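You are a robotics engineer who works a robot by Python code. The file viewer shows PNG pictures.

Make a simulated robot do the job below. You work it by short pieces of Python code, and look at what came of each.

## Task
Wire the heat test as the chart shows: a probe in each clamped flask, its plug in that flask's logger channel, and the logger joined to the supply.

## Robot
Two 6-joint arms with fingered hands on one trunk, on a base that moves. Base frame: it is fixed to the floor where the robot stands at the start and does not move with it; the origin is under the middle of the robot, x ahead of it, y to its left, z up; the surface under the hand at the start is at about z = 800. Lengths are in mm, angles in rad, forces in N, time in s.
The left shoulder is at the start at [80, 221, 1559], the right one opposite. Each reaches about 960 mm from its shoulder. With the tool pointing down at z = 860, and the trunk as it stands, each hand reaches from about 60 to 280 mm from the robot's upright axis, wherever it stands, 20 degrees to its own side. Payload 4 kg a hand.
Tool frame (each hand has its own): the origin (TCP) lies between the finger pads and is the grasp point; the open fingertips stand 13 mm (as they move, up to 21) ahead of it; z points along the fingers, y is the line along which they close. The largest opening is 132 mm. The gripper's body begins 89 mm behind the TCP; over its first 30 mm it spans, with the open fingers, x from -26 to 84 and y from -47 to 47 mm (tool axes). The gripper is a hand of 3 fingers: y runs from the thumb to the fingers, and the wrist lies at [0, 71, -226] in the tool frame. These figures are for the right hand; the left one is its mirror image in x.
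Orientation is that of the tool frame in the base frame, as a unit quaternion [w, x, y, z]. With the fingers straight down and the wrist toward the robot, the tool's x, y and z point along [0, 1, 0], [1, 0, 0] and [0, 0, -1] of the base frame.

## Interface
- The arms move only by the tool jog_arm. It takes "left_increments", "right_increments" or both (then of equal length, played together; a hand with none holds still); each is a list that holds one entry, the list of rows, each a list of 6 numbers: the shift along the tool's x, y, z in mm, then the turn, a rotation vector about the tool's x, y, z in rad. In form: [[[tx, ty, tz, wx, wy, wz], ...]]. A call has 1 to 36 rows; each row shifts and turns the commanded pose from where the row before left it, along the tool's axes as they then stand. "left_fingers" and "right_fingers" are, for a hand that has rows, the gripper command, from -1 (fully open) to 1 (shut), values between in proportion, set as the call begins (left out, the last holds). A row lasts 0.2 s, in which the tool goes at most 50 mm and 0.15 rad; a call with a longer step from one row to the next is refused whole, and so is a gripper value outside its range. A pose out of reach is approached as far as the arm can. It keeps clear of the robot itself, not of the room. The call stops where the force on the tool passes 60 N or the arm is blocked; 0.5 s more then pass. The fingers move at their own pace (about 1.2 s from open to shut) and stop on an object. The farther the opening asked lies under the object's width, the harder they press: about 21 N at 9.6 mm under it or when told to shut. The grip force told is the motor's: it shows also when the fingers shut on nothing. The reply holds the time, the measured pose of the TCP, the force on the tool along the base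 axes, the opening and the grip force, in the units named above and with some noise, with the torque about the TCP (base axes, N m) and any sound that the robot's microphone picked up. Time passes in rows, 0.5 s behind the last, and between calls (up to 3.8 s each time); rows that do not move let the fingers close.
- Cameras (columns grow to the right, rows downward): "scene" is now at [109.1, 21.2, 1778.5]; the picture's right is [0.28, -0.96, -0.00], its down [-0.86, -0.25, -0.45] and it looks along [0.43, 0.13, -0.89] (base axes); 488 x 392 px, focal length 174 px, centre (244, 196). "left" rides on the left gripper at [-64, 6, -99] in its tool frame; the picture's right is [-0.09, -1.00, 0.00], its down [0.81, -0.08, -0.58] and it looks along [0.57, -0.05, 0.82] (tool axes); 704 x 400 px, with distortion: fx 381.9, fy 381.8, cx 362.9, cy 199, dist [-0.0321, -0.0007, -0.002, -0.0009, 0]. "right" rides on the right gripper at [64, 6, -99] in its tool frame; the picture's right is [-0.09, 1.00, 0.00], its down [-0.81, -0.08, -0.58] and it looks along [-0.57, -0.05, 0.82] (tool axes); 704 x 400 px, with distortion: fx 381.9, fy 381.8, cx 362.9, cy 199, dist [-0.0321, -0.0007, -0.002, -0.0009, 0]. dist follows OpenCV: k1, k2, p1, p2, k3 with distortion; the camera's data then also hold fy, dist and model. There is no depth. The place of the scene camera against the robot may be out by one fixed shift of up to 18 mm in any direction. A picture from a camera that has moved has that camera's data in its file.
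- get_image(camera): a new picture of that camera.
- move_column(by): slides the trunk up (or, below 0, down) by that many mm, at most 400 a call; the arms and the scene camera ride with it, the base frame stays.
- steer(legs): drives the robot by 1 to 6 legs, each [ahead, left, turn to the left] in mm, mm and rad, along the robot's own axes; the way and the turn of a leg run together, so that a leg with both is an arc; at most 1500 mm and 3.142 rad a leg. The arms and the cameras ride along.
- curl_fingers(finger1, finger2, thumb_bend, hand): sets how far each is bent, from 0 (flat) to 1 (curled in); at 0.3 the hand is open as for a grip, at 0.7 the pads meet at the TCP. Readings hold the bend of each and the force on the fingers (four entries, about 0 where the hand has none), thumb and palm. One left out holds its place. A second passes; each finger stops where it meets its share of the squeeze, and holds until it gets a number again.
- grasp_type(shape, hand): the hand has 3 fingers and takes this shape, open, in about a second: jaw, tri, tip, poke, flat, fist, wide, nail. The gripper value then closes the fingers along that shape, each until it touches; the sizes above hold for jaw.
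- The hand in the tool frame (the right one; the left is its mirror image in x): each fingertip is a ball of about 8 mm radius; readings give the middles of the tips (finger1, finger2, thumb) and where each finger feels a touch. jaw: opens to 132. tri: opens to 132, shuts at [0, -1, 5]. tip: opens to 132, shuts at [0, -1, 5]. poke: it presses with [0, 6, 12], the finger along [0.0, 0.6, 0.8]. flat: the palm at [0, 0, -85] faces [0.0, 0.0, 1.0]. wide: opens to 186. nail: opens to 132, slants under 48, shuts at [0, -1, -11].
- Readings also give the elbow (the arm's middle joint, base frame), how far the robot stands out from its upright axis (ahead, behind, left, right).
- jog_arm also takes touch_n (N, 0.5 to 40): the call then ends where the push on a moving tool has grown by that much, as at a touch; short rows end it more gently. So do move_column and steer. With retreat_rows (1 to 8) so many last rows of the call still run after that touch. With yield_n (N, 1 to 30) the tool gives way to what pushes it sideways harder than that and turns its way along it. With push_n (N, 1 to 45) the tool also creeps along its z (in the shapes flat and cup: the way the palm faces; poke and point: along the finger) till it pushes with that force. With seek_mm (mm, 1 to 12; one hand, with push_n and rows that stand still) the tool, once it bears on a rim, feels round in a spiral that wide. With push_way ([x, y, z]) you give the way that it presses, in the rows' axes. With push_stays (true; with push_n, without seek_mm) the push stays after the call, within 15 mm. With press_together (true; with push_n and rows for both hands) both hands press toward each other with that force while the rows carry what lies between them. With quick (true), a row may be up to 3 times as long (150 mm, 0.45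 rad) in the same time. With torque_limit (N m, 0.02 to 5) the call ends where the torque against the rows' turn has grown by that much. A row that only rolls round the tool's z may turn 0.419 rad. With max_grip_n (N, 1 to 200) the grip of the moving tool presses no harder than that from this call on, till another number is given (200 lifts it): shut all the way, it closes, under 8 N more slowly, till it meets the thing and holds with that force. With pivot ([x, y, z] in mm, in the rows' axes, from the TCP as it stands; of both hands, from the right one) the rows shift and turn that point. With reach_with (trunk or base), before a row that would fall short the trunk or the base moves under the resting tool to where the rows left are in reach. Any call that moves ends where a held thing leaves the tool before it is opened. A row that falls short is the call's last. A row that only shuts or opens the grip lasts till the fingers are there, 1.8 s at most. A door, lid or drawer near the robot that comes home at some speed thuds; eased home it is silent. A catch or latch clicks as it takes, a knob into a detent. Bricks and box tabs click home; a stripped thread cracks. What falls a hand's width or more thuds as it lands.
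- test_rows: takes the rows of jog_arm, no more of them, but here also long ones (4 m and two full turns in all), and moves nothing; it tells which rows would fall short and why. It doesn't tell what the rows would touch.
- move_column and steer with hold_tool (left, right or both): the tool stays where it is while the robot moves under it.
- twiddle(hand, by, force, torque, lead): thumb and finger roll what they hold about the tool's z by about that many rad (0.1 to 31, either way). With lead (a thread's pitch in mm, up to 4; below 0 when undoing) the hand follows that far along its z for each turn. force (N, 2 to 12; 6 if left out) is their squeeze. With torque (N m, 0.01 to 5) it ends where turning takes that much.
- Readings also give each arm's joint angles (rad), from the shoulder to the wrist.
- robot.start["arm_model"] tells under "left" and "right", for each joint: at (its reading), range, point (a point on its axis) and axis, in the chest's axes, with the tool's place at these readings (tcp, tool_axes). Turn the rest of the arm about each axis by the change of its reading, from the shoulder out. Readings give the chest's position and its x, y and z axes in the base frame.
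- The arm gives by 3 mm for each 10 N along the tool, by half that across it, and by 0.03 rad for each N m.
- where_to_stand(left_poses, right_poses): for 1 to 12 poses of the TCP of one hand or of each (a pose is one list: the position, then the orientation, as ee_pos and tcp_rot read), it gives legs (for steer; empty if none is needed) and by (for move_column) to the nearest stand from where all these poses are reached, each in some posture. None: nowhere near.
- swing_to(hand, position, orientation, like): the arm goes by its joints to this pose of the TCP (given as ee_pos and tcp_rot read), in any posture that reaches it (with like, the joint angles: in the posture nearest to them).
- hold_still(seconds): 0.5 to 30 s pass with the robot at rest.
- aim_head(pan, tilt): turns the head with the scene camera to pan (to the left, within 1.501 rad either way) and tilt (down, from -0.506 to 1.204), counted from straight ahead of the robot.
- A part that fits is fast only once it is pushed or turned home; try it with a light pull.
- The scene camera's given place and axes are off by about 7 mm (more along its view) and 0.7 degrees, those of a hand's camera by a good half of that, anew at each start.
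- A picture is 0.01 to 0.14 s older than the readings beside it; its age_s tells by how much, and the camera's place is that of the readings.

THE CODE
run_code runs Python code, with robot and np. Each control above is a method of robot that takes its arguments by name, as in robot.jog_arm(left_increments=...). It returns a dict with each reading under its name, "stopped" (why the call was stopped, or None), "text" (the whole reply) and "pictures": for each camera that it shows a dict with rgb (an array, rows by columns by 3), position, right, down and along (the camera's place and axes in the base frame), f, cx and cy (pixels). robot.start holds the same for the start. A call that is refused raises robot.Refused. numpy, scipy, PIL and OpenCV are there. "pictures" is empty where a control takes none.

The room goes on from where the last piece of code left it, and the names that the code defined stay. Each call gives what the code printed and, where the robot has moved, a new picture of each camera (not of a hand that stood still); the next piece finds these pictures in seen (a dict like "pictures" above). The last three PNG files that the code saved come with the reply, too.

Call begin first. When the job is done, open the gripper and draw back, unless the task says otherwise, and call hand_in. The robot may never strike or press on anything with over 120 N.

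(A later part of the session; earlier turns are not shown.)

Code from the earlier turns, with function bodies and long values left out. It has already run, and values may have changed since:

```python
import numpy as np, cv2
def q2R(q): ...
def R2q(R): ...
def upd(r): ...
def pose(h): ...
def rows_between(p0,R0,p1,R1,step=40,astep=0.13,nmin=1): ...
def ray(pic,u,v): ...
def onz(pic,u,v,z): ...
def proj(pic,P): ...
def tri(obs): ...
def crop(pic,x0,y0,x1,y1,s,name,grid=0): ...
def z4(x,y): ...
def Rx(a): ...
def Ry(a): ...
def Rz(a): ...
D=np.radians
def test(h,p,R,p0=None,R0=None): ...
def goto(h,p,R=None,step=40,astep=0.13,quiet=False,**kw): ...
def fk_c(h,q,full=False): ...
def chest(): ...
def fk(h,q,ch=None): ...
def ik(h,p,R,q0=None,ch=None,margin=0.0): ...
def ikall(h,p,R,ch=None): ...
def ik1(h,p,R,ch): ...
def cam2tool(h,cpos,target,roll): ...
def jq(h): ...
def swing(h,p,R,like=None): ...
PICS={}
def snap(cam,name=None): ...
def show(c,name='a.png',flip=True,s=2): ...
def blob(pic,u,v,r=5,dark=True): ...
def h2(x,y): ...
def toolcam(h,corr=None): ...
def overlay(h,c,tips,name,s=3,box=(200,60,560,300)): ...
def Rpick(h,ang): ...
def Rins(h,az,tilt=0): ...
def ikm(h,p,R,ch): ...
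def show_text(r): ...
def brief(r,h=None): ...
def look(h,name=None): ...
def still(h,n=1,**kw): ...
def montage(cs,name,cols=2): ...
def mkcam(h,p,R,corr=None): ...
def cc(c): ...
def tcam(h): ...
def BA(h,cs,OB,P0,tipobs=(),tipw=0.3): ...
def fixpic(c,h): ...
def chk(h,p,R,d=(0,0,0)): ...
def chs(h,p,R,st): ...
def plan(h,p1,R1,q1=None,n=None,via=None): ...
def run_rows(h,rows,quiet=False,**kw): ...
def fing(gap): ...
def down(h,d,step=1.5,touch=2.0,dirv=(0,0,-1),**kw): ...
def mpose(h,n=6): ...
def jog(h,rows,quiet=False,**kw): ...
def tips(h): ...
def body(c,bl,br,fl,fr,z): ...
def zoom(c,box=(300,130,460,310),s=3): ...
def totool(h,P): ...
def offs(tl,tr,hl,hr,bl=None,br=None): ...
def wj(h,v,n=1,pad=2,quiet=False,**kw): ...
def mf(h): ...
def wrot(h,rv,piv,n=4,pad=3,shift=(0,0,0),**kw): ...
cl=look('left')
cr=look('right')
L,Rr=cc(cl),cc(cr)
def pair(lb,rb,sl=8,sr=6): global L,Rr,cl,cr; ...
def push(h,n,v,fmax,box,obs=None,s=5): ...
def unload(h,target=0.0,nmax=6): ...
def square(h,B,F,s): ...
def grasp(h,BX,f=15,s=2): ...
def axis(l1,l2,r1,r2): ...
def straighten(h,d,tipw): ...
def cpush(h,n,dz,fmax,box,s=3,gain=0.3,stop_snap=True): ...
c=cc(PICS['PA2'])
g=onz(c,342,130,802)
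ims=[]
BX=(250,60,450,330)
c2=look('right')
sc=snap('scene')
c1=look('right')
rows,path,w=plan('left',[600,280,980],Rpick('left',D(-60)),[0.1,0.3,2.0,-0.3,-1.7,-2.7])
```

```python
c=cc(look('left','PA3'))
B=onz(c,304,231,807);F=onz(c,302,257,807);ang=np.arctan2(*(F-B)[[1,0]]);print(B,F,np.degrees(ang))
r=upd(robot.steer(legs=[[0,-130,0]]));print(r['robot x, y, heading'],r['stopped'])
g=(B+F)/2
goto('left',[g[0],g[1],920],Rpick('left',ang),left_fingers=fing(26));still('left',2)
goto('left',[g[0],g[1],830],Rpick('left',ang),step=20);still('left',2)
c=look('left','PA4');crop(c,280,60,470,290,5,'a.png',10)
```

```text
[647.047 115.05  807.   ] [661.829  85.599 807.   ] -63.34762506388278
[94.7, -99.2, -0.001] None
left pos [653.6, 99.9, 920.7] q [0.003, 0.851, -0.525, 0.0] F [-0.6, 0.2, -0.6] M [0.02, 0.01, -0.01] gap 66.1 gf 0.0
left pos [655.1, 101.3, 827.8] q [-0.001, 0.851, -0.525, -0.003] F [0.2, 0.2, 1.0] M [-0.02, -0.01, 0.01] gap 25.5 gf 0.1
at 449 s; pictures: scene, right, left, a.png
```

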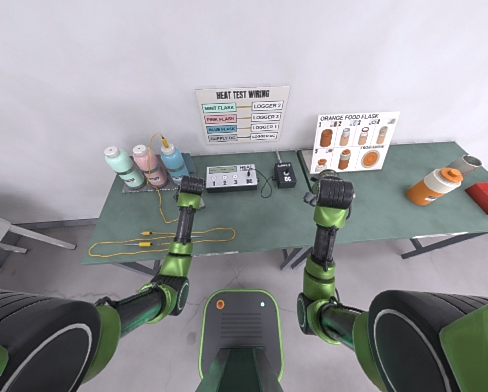

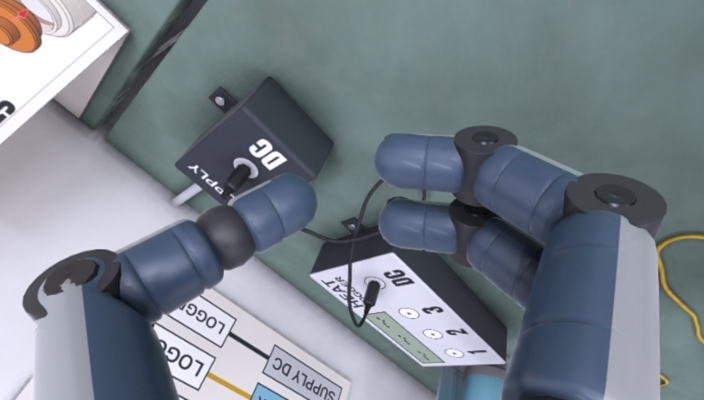

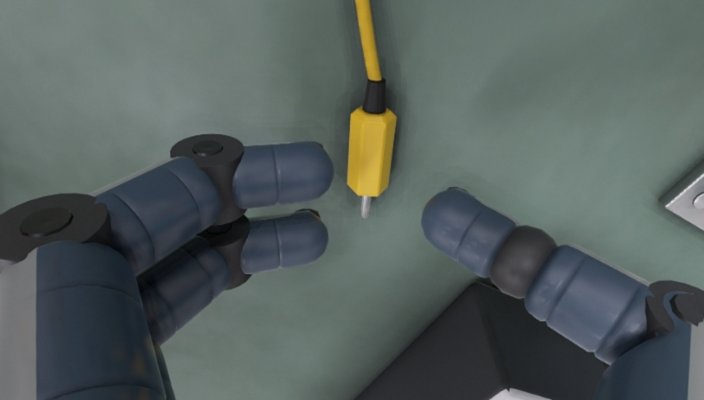

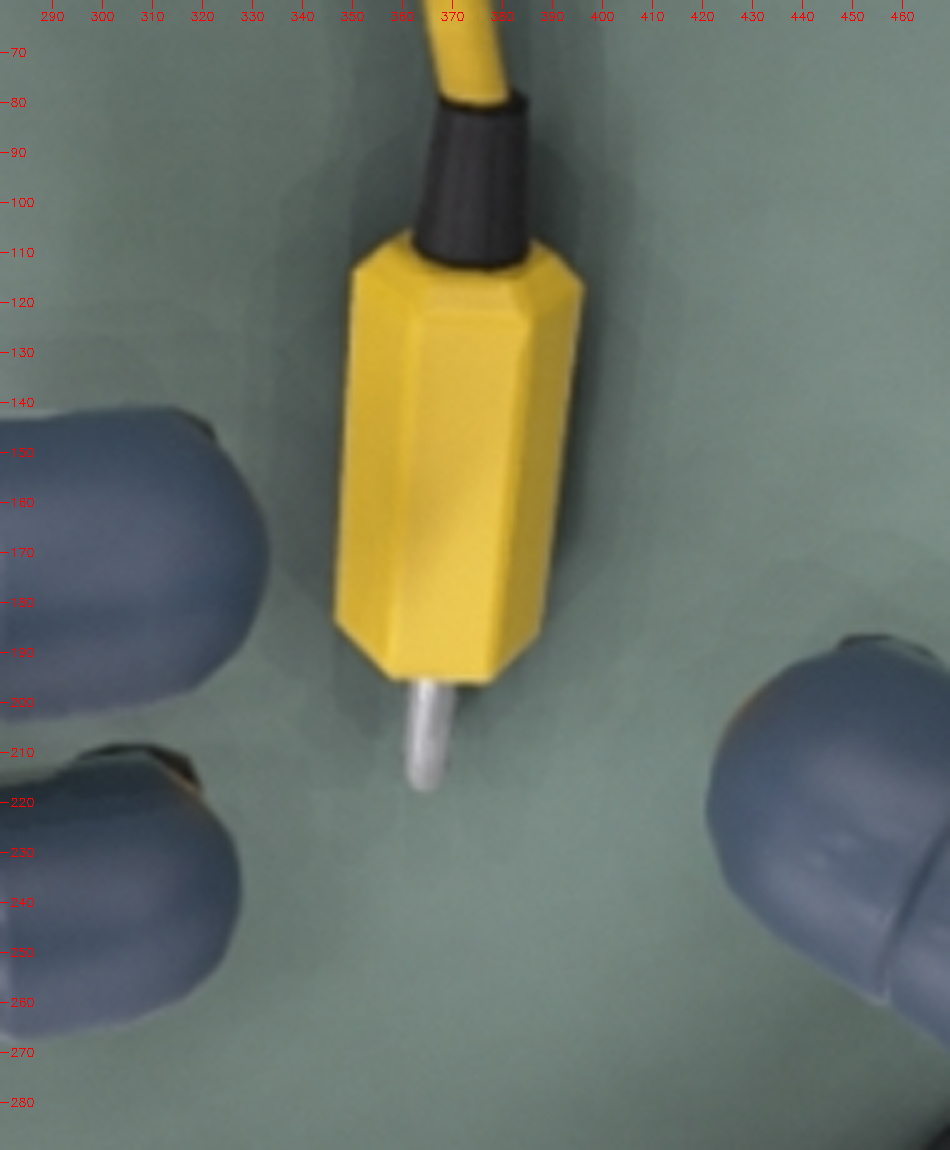

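```python
c=cc(PICS['PA4'])
B,F=body(c,(350.2,114),(396.5,117),(346.5,183.5),(387.5,186),807);print('tip',onz(c,364.2,217,807))
d=(F-B)/np.linalg.norm(F-B);g=B+10*d;ang=np.arctan2(d[1],d[0])
goto('left',[g[0],g[1],816],Rpick('left',ang),left_fingers=fing(24),step=10)
down('left',22,step=1,touch=2.5);tips('left')
c=look('left','PA5');crop(c,290,110,470,310,5,'a.png',10)
```

```text
back [651.11  113.657 807.   ] front [663.738  89.716 807.   ] len 27.1 w 15.3 15.2 ang -62.2
tip [670.783  76.465 807.   ]
left pos [654.7, 104.4, 818.0] q [-0.001, 0.856, -0.517, -0.001] F [0.0, 0.4, 0.3] M [0.02, -0.05, 0.02] gap 25.0 gf 0.0
left pos [655.2, 105.0, 798.5] q [-0.002, 0.856, -0.517, 0.0] F [0.7, 0.4, 1.9] M [0.02, -0.04, 0.01] gap 24.5 gf 0.1
STOPPED stopped in row 22 (left hand): the force on the tool changed by as much as was asked; the commanded pose now lies on the row's line, as far along as the tool got
stopped in row 22 (left hand): the force on the tool changed by as much as was asked; the commanded pose now lies on the row's line, as far along as the tool got
tips [[-12.1, 20.1, -10.2], [12.0, 19.7, -11.5], [0.0, -21.5, -12.2]] ff [0.0, 0.1, 0.0, 0.1, 1.7, 0.0] gap 24.5 gf 0.1 ['left_touch: [-, -, [0.8, -19.9, -1.6]]']
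at 455 s; pictures: scene, left, a.png
```

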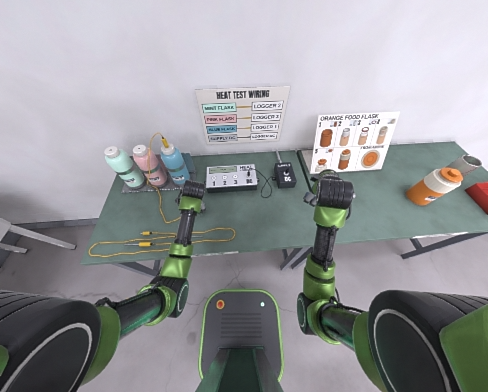

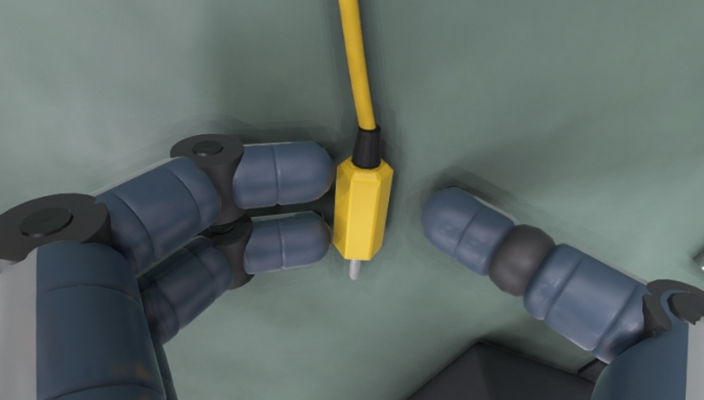

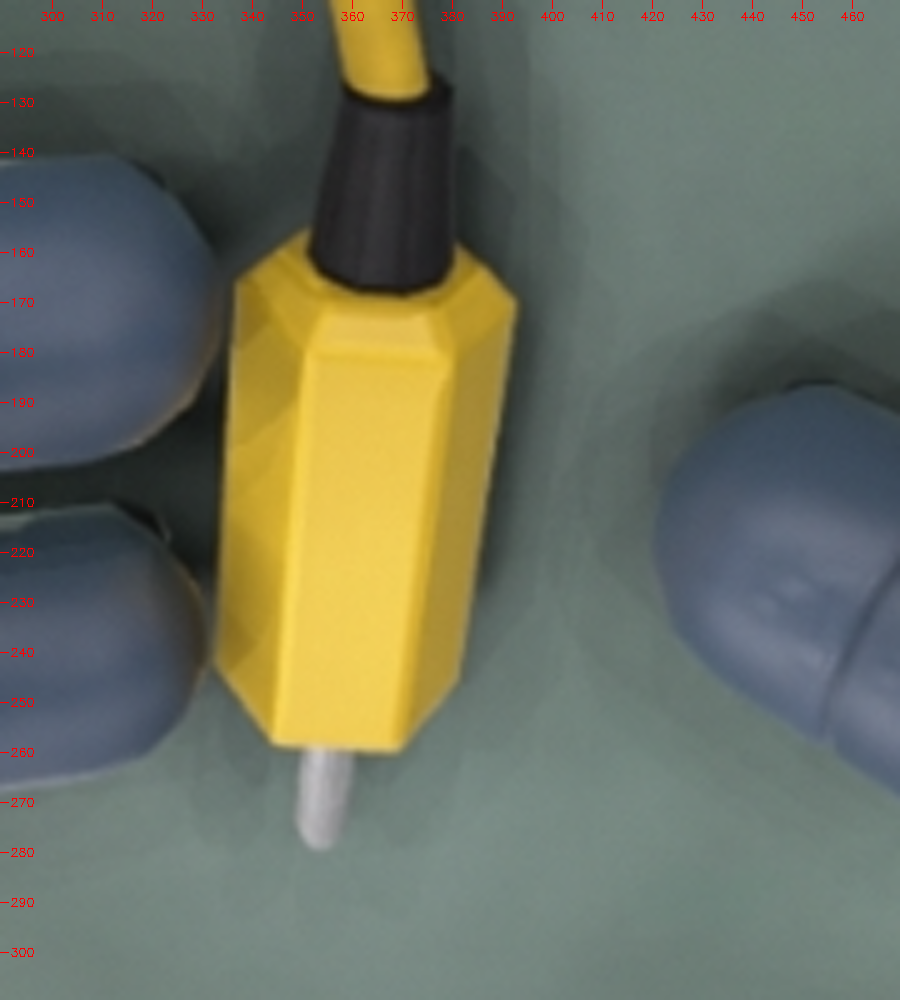

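```python
B,F=body(tcam('left'),(336.7,166),(393,169.5),(332.3,241.5),(381.5,245),-8.3)
square('left',B,F,9.5)
grasp('left',(290,110,470,310),f=16)
```

```text
back [-11.7     4.189  -8.3  ] front [15.186  4.073 -8.3  ] len 26.9 w 15.0 15.2 ang -0.2
shift [-2.2    4.148] turn -0.24621368590064674
left pos [650.0, 105.4, 796.9] q [-0.002, 0.858, -0.514, -0.001] F [0.8, -0.1, 1.9] M [0.02, -0.01, 0.01] gap 12.6 gf 5.0
tips [[-12.7, 14.0, -11.9], [11.8, 12.0, -11.1], [0.1, -14.9, -13.0]] ff [1.4, 2.0, 0.1, 0.0, 4.5, 0.0] gap 12.6 gf 5.0 ['left_touch: [[-11.4, 7.1, -9.1], [10.9, 6.0, -8.5], [1.1, -9.5, -7.9]]']
tips [[-12.5, 12.6, -11.5], [12.3, 11.5, -11.3], [0.4, -11.9, -13.4]] ff [1.4, 1.6, 0.0, 0.0, 2.8, 0.0] gap 8.4 gf 5.3 ['left_touch: [[-11.6, 6.6, -5.3], [7.3, 4.4, -4.5], [-0.2, -5.4, -9.5]]']
left pos [650.3, 105.3, 804.8] q [-0.002, 0.858, -0.514, -0.001] F [-1.1, 0.4, -0.5] M [0.02, 0.01, 0.03] gap 6.5 gf 16.1
tips [[-11.5, 10.6, -9.9], [11.4, 10.9, -9.5], [-0.5, -9.6, -13.6]] ff [7.3, 6.7, 0.0, 0.0, 13.1, 0.0] gap 6.5 gf 16.1 ['left_touch: [[-9.5, 5.3, -3.5], [9.7, 5.6, -4.8], [1.4, -6.0, -8.5]]']
at 460 s; pictures: scene, left, a.png
```

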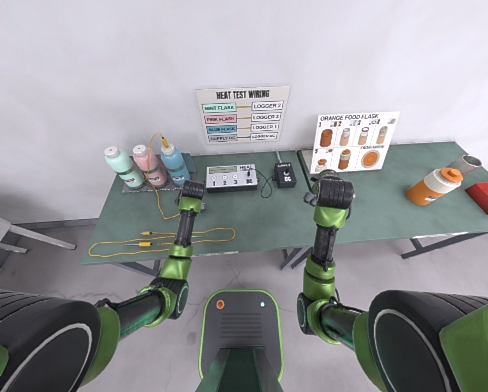

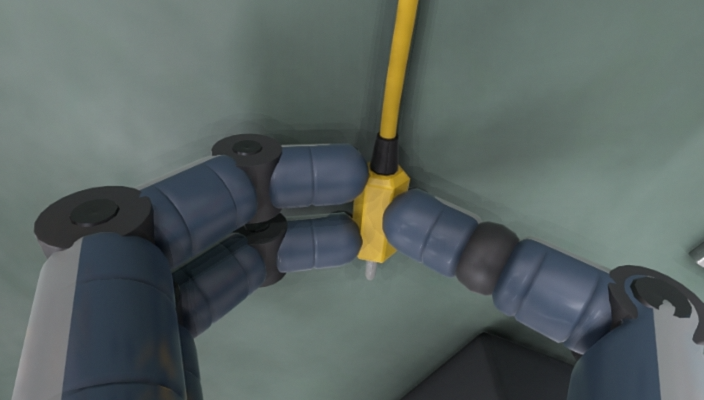

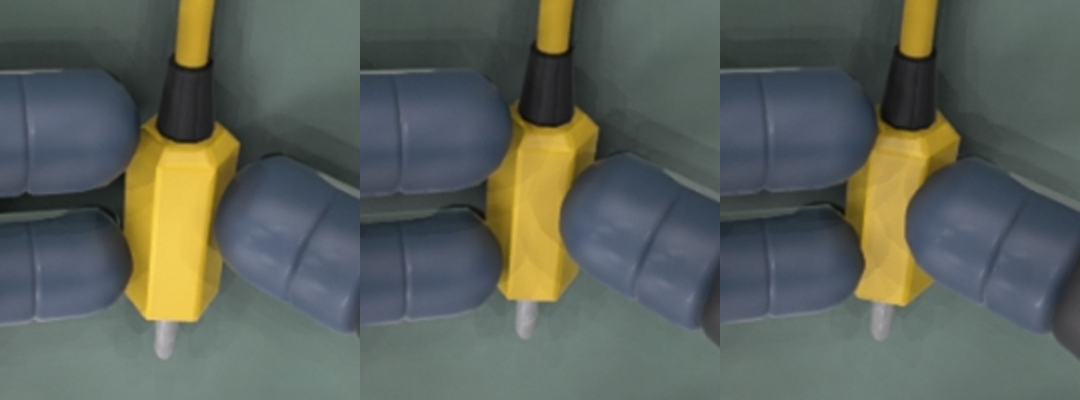

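```python
jog('left',[[0,0,-8,0,0,0]]*4,quiet=True);goto('left',[630,80,950],None,step=15);tips('left')
rows,path,w=plan('left',[720,30,960],Rins('left',D(-8)),[0.1,0.0,1.6,1.55,-0.95,0.1],via=[-50,-20,20]);print(len(rows),w)
run_rows('left',rows[:26],quiet=True);c1=look('left')
run_rows('left',rows[26:]);tips('left');c2=look('left')
p,R=cam2tool('right',[800,-215,1000],[785,34,885],D(195))
rows,path,w=plan('right',p,R,[-0.2,0.69,1.17,0.28,-1.24,-2.69],via=[-20,0,40]);print(p,len(rows),w)
if w<2: run_rows('right',rows,right_fingers=-1)
montage([c1,c2],'a.png');show(look('right'),'b.png')
```

```text
left pos [629.8, 80.8, 948.8] q [-0.002, 0.858, -0.514, -0.001] F [0.6, 0.0, -0.2] M [0.0, 0.01, -0.02] gap 5.9 gf 15.8
tips [[-11.5, 10.6, -9.9], [12.2, 10.0, -9.8], [0.9, -11.4, -13.4]] ff [8.0, 7.2, 0.0, 0.0, 14.4, 0.1] gap 5.9 gf 15.8 ['left_touch: [[-9.8, 5.6, -5.1], [10.2, 4.6, -4.2], [0.0, -5.6, -9.5]]']
43 0.006789207189505299
left pos [719.2, 29.8, 961.7] q [0.708, 0.05, 0.702, -0.05] F [-0.2, -0.6, -0.5] M [0.01, 0.0, 0.02] gap 6.2 gf 16.7
[ 0.044 -0.138  0.     1.812  1.496 -0.883  0.122]
tips [[-12.6, 10.7, -12.3], [12.2, 10.0, -9.8], [-0.2, -11.4, -12.4]] ff [7.6, 7.6, 0.0, 0.1, 14.8, 0.0] gap 6.2 gf 16.7 ['left_touch: [[-8.4, 5.2, -5.1], [11.4, 4.2, -2.8], [-0.4, -6.7, -9.9]]']
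[ 793.03  -109.257  946.697] 13 0.0022546790855258415
right pos [793.6, -109.5, 944.8] q [0.115, -0.671, 0.688, 0.252] F [0.2, -0.3, 0.4] M [0.0, 0.0, 0.02] gap 131.7 gf 0.0
[-0.169  0.672  0.     1.25   0.33  -1.316 -2.749]
at 476 s; pictures: scene, right, left, a.png, b.png
```

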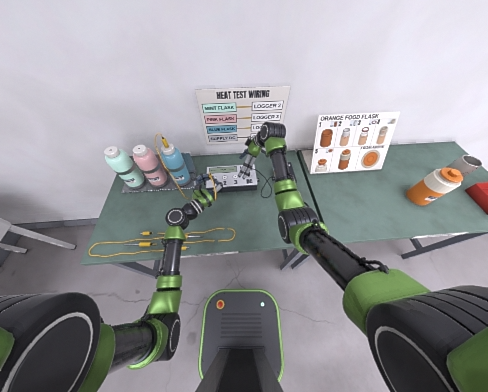

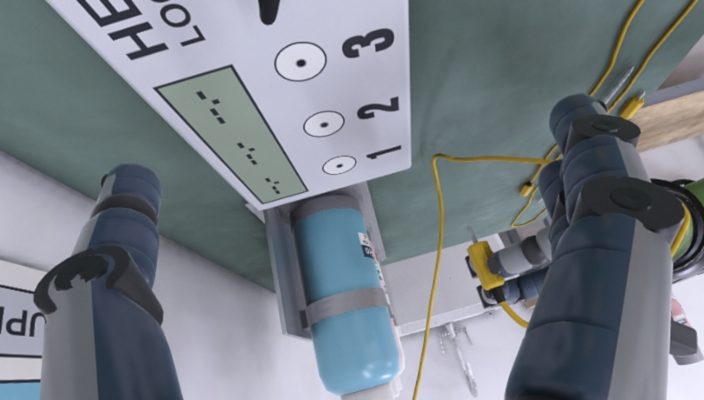

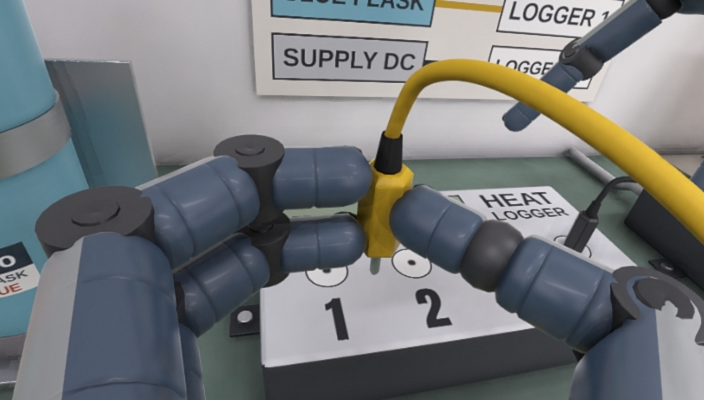

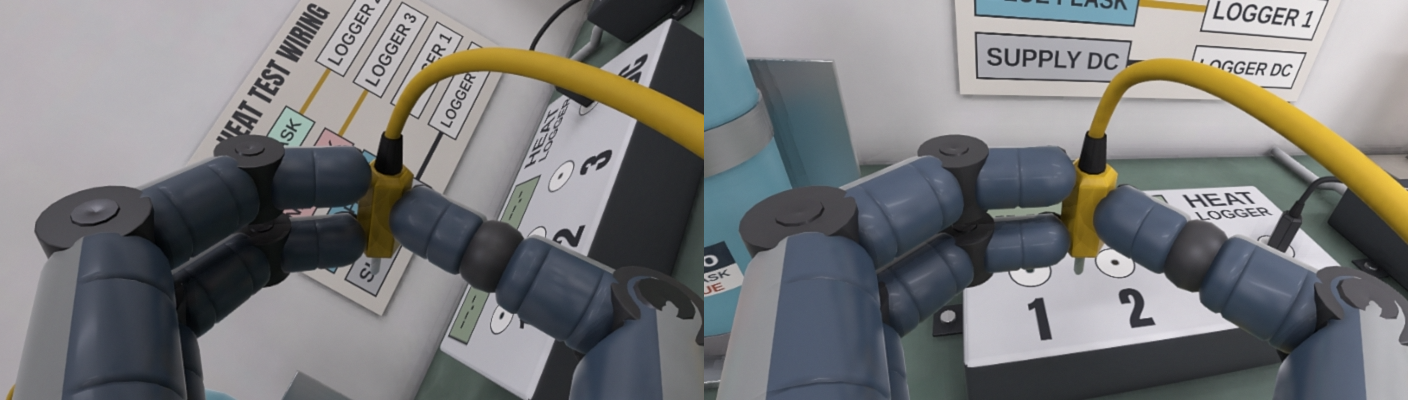

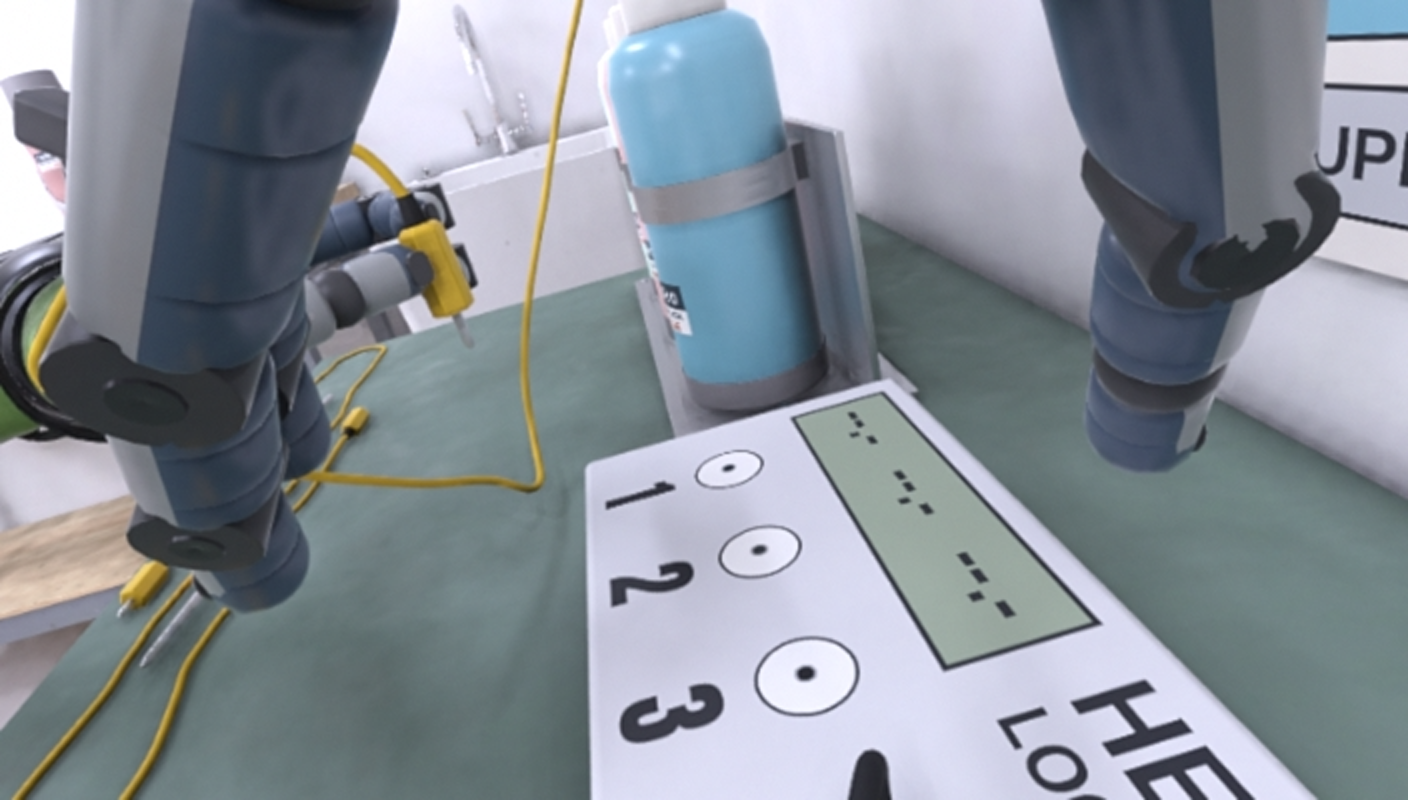

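```python
R=Rins('left',D(-8));goto('left',np.array([793.4,34.5,877])-R@np.array([31,0,-4]),R,step=12);still('left',2);tips('left')
pair((320,110,440,330),(310,140,420,270),5,7)
```

```text
left pos [796.7, 34.1, 906.9] q [0.703, 0.047, 0.708, -0.049] F [0.4, -0.3, -0.2] M [0.05, -0.02, -0.02] gap 6.7 gf 15.6
tips [[-12.1, 10.9, -11.2], [12.2, 10.0, -9.8], [-1.0, -11.9, -13.1]] ff [7.0, 7.5, 0.1, 0.0, 13.8, 0.0] gap 6.3 gf 16.1 ['left_touch: [[-10.0, 5.7, -4.3], [10.0, 4.9, -3.8], [0.1, -6.5, -10.2]]']
at 479 s; pictures: scene, left, l.png, r.png
```

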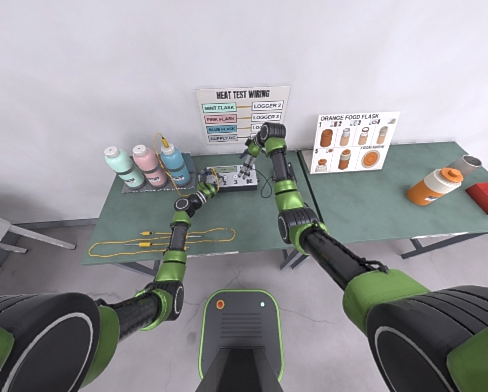

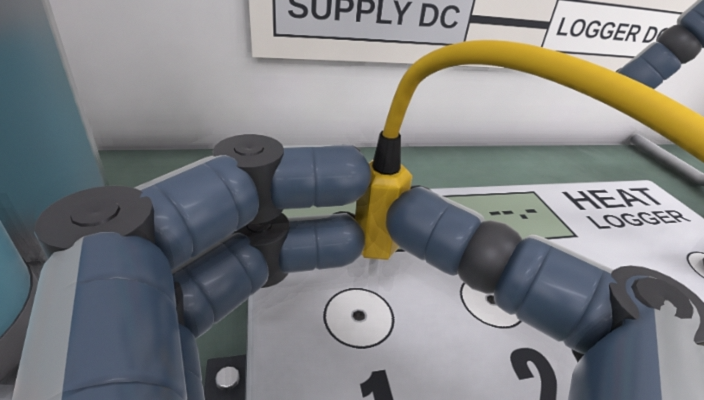

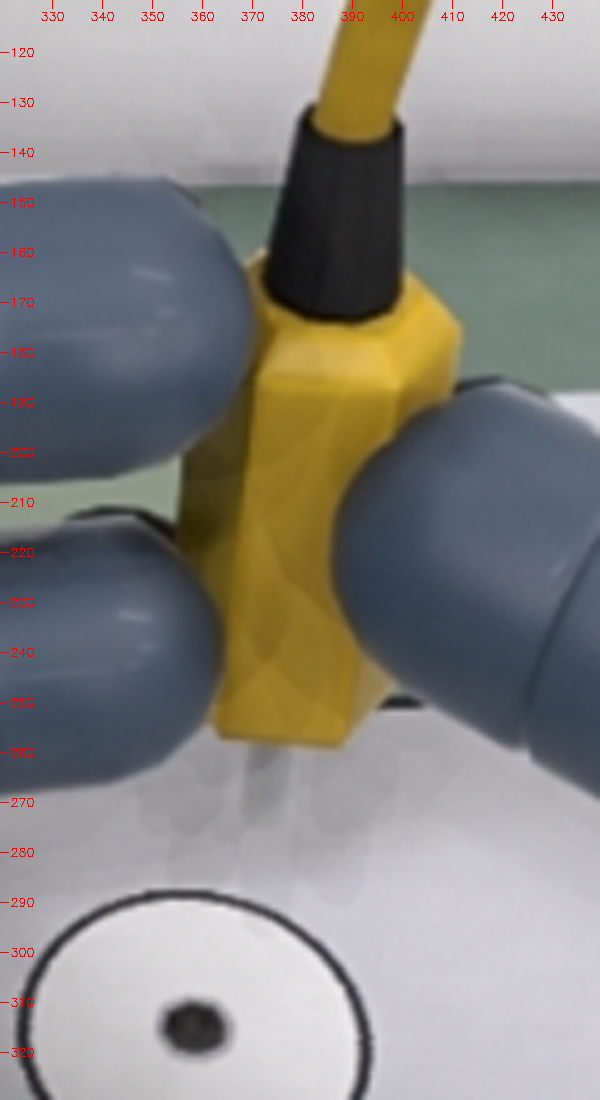

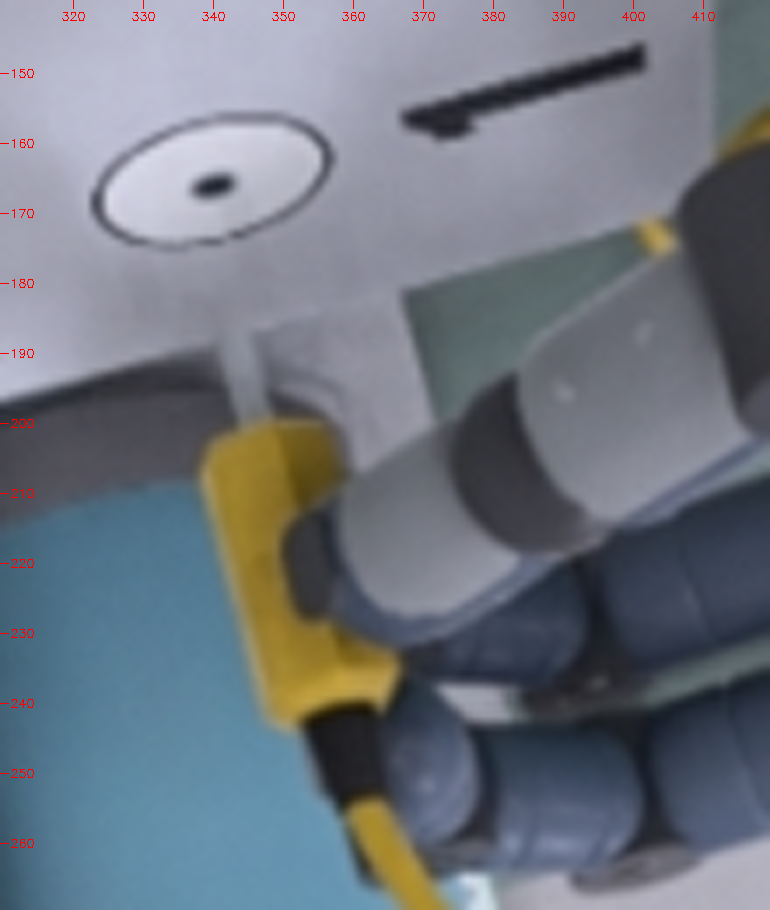

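```python
o=offs((372,272.5),(342.3,185),blob(cl,358.7,315,10),blob(cr,340,166,5),(390,134),(360.7,254.5))
d=axis((372,272.5),(390,134),(342.3,185),(360.7,254.5))
def enh(c,box,s,name,lo=2,hi=98):
    im=c['rgb'][box[1]:box[3],box[0]:box[2]].astype(float);a,b=np.percentile(im,lo),np.percentile(im,hi)
    d=dict(rgb=np.clip((c['rgb'].astype(float)-a)/(b-a)*255,0,255).astype(np.uint8));crop(d,*box,s,name,10)
enh(cl,(350,255,400,290),12,'a.png',15);enh(cr,(325,172,362,205),14,'b.png',25)
```

```text
tip [794.8  29.6 873.2] [0.7, 0.7] hole [792.2  33.4 854.6] [1.4, 1.4] hole-tip [ -2.6   3.8 -18.6]
axis [ 0.013 -0.024 -1.   ] [1.1, 1.1] len 53.6
axis [ 0.012 -0.022 -1.   ] tilt deg 1.4
at 479 s; pictures: a.png, b.png
```

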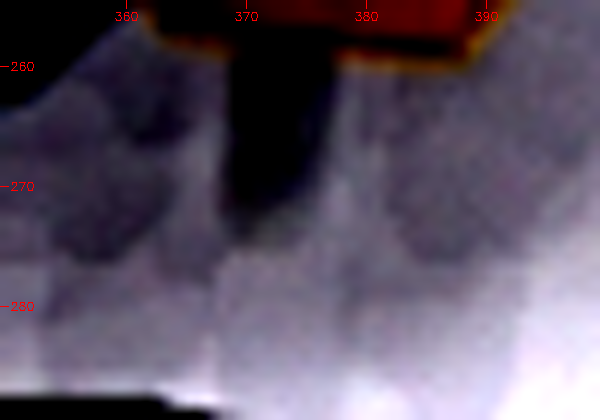

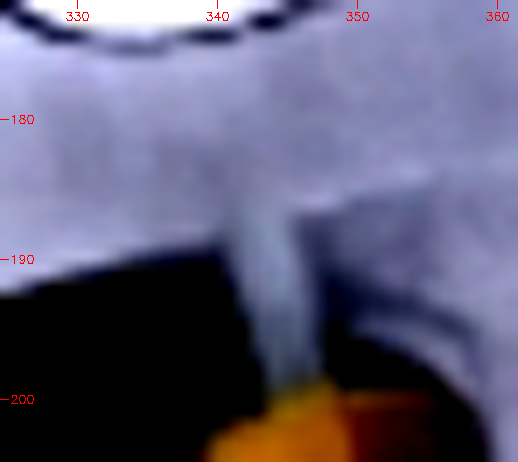

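```python
straighten('left',d,[794.8,29.6,874])
wj('left',[-2.6,3.8,-7],3,pad=0,quiet=True);wj('left',[0,0,-8],5,touch_n=2)
pair((335,235,410,315),(315,145,375,205),9,11)
```

```text
left pos [795.3, 36.8, 891.8] q [0.699, 0.054, 0.712, -0.043] F [-0.9, 0.0, 0.2] M [0.0, 0.02, 0.04] gap 5.8 gf 16.3
at 483 s; pictures: scene, left, l.png, r.png
```

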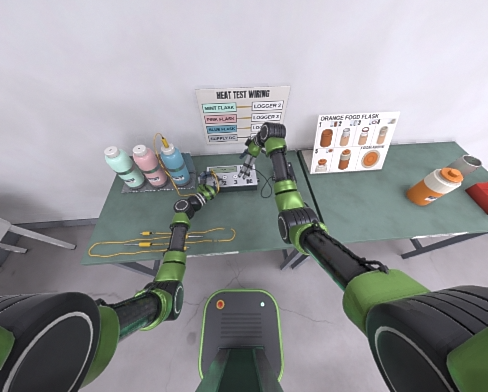

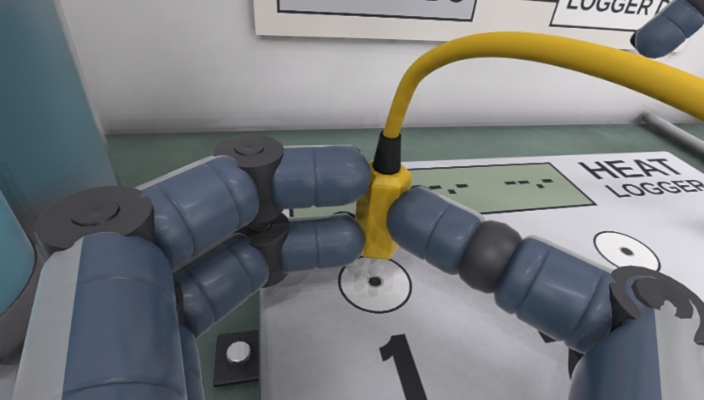

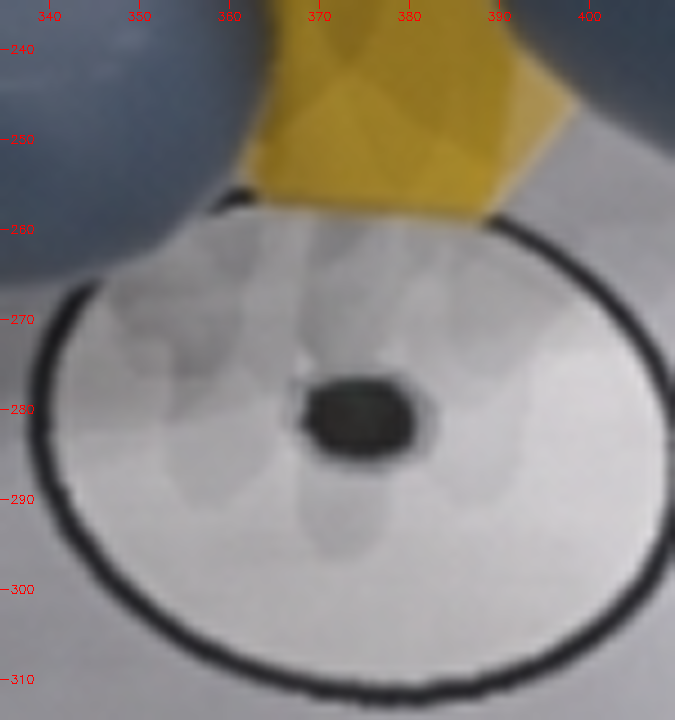

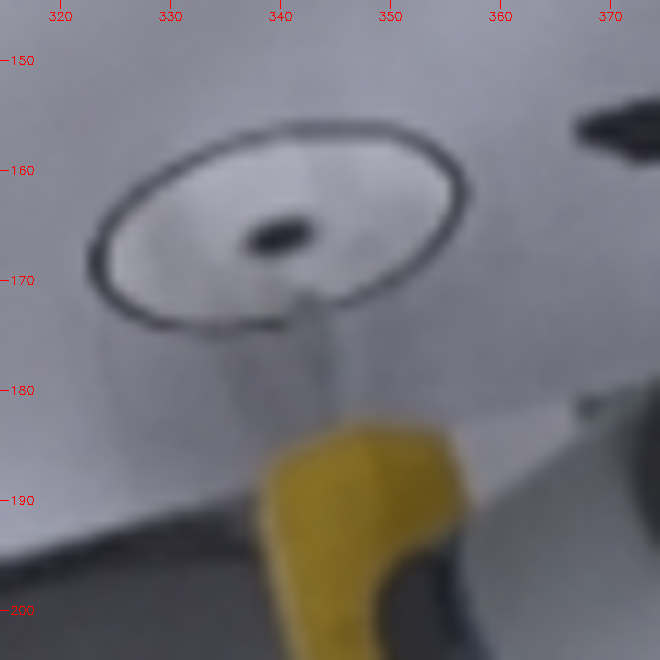

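```python
o=offs((372,272),(342.7,172.8),(374.7,281.2),(340,166))
wj('left',[o[0],o[1],-1],1,quiet=True)
wj('left',[0,0,-16],16,touch_n=3);tips('left')
pair((335,235,410,315),(315,145,375,205),9,11)
```

```text
tip [791.2  34.2 859.9] [1.8, 1.8] hole [791.9  32.7 854.5] [1.8, 1.8] hole-tip [ 0.7 -1.5 -5.4]
left pos [796.6, 36.6, 882.3] q [0.698, 0.054, 0.712, -0.043] F [0.8, -1.6, 0.3] M [0.04, 0.01, -0.02] gap 6.9 gf 15.8
STOPPED stopped in row 10 (left hand): the force on the tool changed by as much as was asked; the commanded pose now lies on the row's line, as far along as the tool got
stopped in row 10 (left hand): the force on the tool changed by as much as was asked; the commanded pose now lies on the row's line, as far along as the tool got
tips [[-12.1, 10.9, -11.2], [12.4, 10.2, -10.9], [-0.2, -12.6, -13.2]] ff [8.1, 7.5, 0.0, 0.0, 15.1, 0.1] gap 6.9 gf 15.8 ['left_touch: [[-10.2, 5.3, -4.9], [10.9, 4.9, -3.8], [-0.6, -7.9, -9.3]]']
at 486 s; pictures: scene, left, l.png, r.png
```

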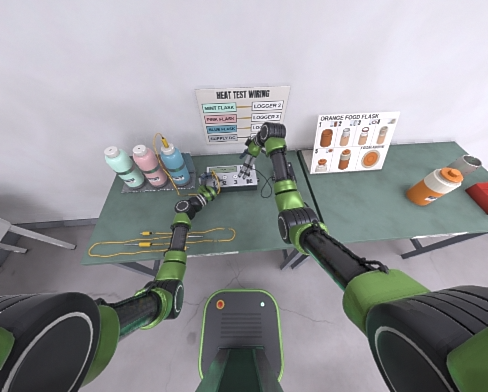

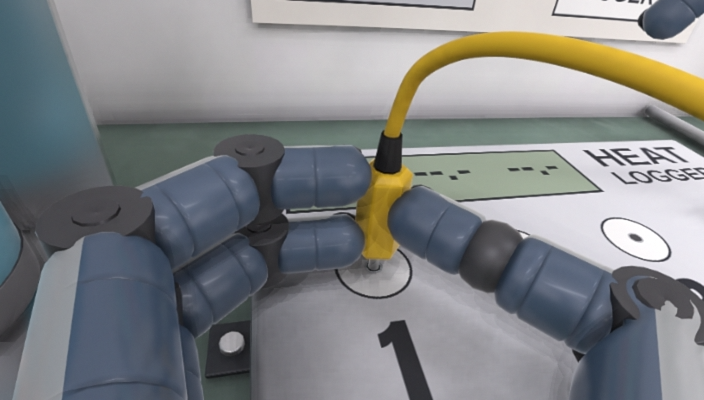

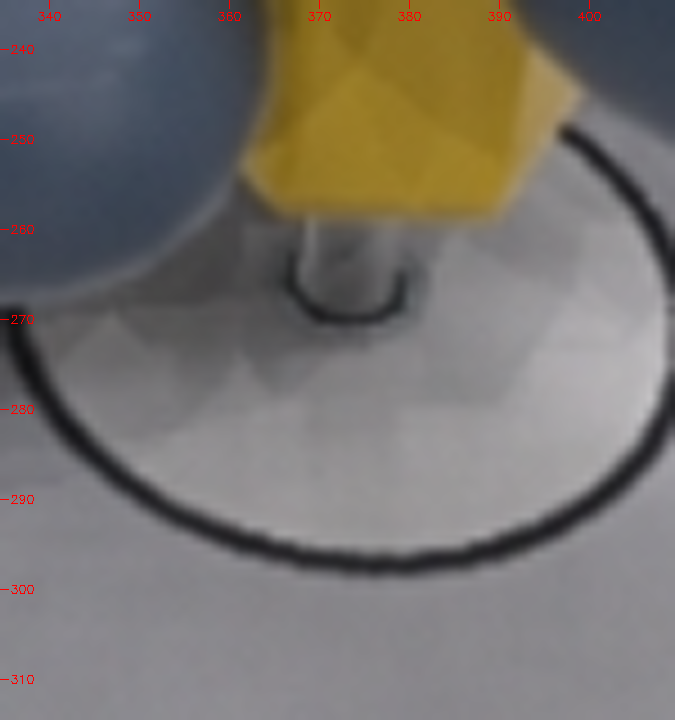

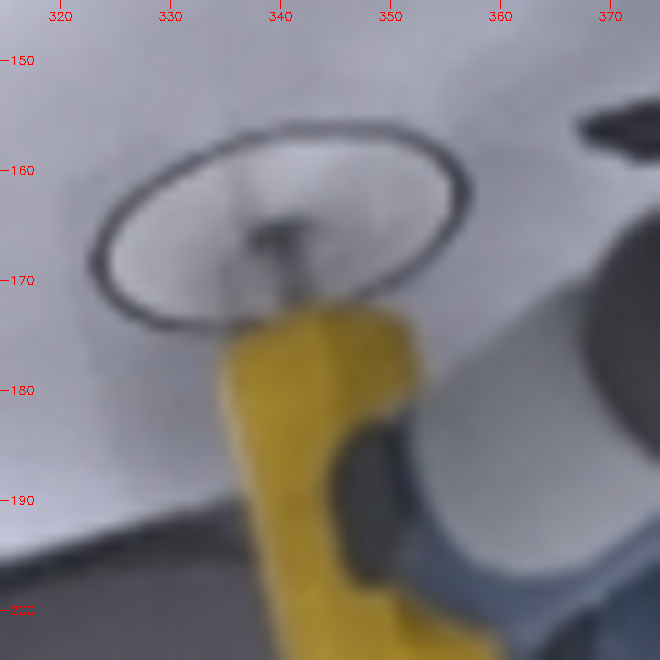

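```python
still('left',3);cpush('left',8,1.5,11,(320,150,370,225),s=4)
```

```text
[796.2, 36.9, 882.3] [-0.38  0.07  2.53] [0.03, 0.04, 0.01] [8.4, 6.7, 0.0, 0.0, 15.1, 0.0] None
[795.4, 36.3, 880.8] [0.04 0.03 2.39] [-0.01, 0.06, 0.03] [8.4, 6.9, 0.0, 0.0, 14.6, 0.1] None
[796.0, 36.7, 878.8] [-0.32  1.03  3.56] [0.02, 0.01, -0.02] [8.4, 7.3, 0.0, 0.0, 14.4, 0.0] None
[795.9, 36.7, 878.4] [-0.48  0.55  4.37] [0.01, 0.05, -0.01] [8.6, 7.1, 0.0, 0.0, 14.5, 0.0] None
[795.2, 36.7, 879.2] [-0.51 -0.07  6.25] [0.01, 0.08, -0.05] [8.7, 6.6, 0.1, 0.1, 15.0, 0.1] None
[795.2, 36.9, 876.5] [-1.69 -0.29  5.57] [0.01, 0.01, 0.01] [0.2, 9.4, 0.0, 0.0, 11.9, 0.0] None
[795.2, 37.4, 876.4] [-2.95 -0.15  7.23] [-0.02, 0.02, 0.0] [0.8, 9.9, 0.0, 0.0, 12.7, 0.0] None
[793.3, 35.5, 874.1] [-2.19 -0.46  7.25] [-0.01, 0.02, 0.01] [0.7, 10.2, 0.0, 0.0, 12.3, 0.1] None
tips [[-11.9, 3.6, -15.4], [12.1, 10.2, -11.1], [0.2, -9.9, -12.5]] ff [0.7, 10.2, 0.0, 0.0, 12.3, 0.1] gap 1.4 gf 15.9 ['left_touch: [[-8.4, -0.8, -8.2], [8.3, 4.8, -3.0], [3.9, -7.0, -3.7]]']
at 496 s; pictures: scene, left, a.png
```

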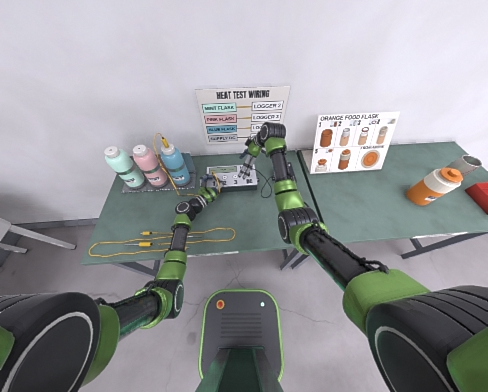

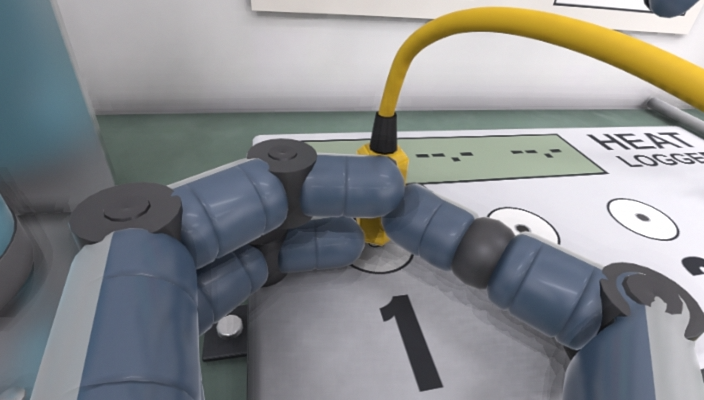

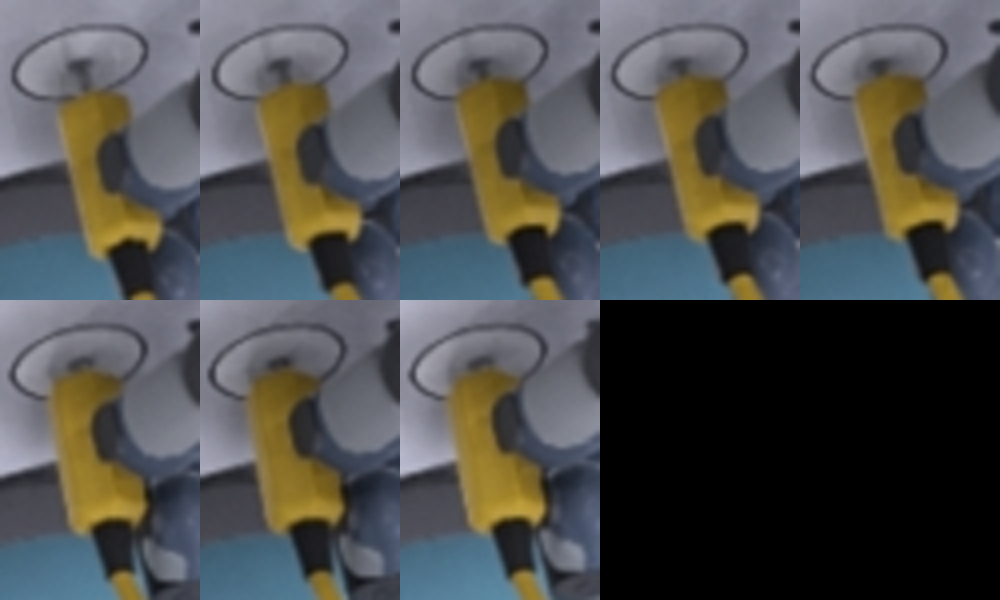

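```python
r=wj('left',[-0.8,0,3.8],2,pad=2,quiet=True);print(r['left_ee_pos'],mf('left'))
jog('left',[[0]*6]*3,left_fingers=fing(23),max_grip_n=200);tips('left')
wj('left',[0,0,5],2)
pair((335,100,430,300),(315,145,385,235),5,9)
```

```text
[793.0, 35.5, 874.2] [-1.32 -0.87  1.43]
left pos [793.2, 35.8, 874.2] q [0.698, 0.055, 0.712, -0.043] F [-0.1, 0.4, -0.1] M [0.0, 0.01, 0.01] gap 22.5 gf 0.1
tips [[-12.8, 19.0, -10.8], [11.9, 19.8, -10.1], [-0.2, -20.2, -11.6]] ff [0.0, 0.0, 0.0, 0.0, 0.0, 0.0] gap 22.5 gf 0.1 []
left pos [794.7, 37.6, 880.4] q [0.698, 0.055, 0.712, -0.043] F [0.2, -0.1, 0.9] M [0.02, 0.02, -0.02] gap 22.6 gf 0.0
at 500 s; pictures: scene, left, l.png, r.png
```

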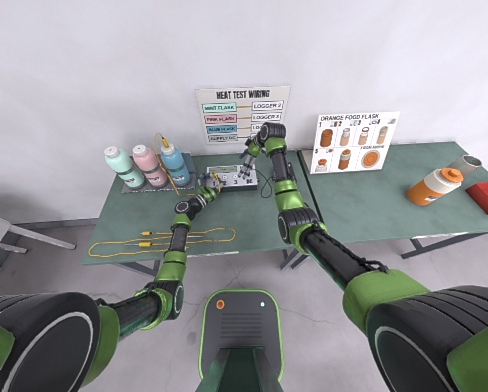

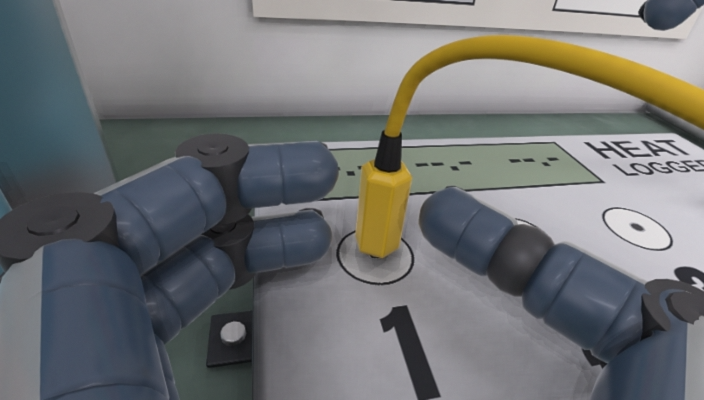

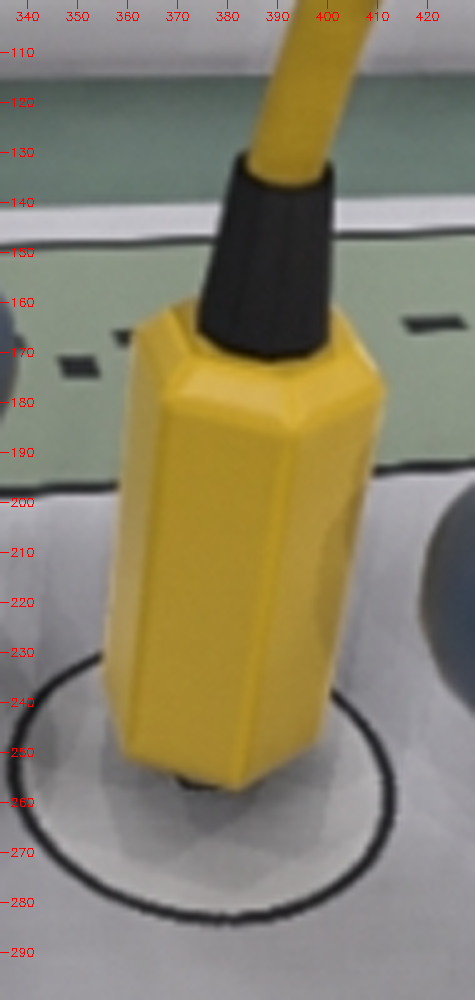

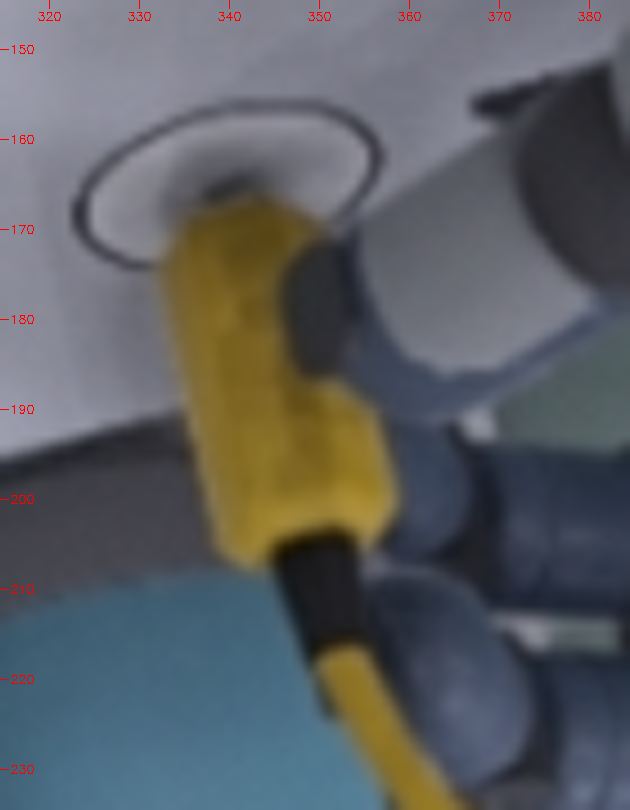

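```python
def regrip(h,bl,br,s=6.5,zt=-10.5,pitch=4,f=18):
    b,e=tri([(L,*bl),(Rr,*br)]);edge=b-[0,0,11.8]
    pic=cl if h=='left' else cr
    p,R=pic['p'],pic['R'];T=R.T@(edge-p);print('boot top',b,e,'back edge in tool',T)
    want=np.array([-s if h=='left' else s,0.3,zt]);sh=R@(T-want);print('shift',sh)
    wj(h,[0,0,sh[2]],1,pad=0,quiet=True)
    wrot(h,np.cross([0,0,1.],R[:,2])*D(pitch),[0,0,zt],shift=[sh[0],sh[1],0])
    jog(h,[[0]*6]*5,max_grip_n=f,**{h+'_fingers':1});tips(h);print(mf(h))
regrip('left',(391.3,132.5),(352.5,217.3))
pair((335,100,430,300),(315,145,385,235),5,9)
```

```text
boot top [793.1  32.2 898.3] [1.1, 1.1] back edge in tool [-8.162 -2.013 -0.221]
shift [ 9.88  -3.756  1.43 ]
left pos [804.7, 32.9, 880.6] q [0.673, 0.057, 0.736, -0.04] F [0.8, 0.3, 1.1] M [0.03, -0.01, -0.02] gap 8.8 gf 18.2
tips [[-12.2, 11.3, -11.0], [12.1, 13.0, -11.3], [0.4, -11.3, -13.7]] ff [7.3, 8.1, 0.0, 0.0, 15.0, 0.0] gap 8.8 gf 18.2 ['left_touch: [[-7.5, 8.3, -10.8], [9.9, 6.5, -11.0], [1.1, -5.8, -14.4]]']
[ 0.27 -0.02  0.3 ]
at 503 s; pictures: scene, left, l.png, r.png
```

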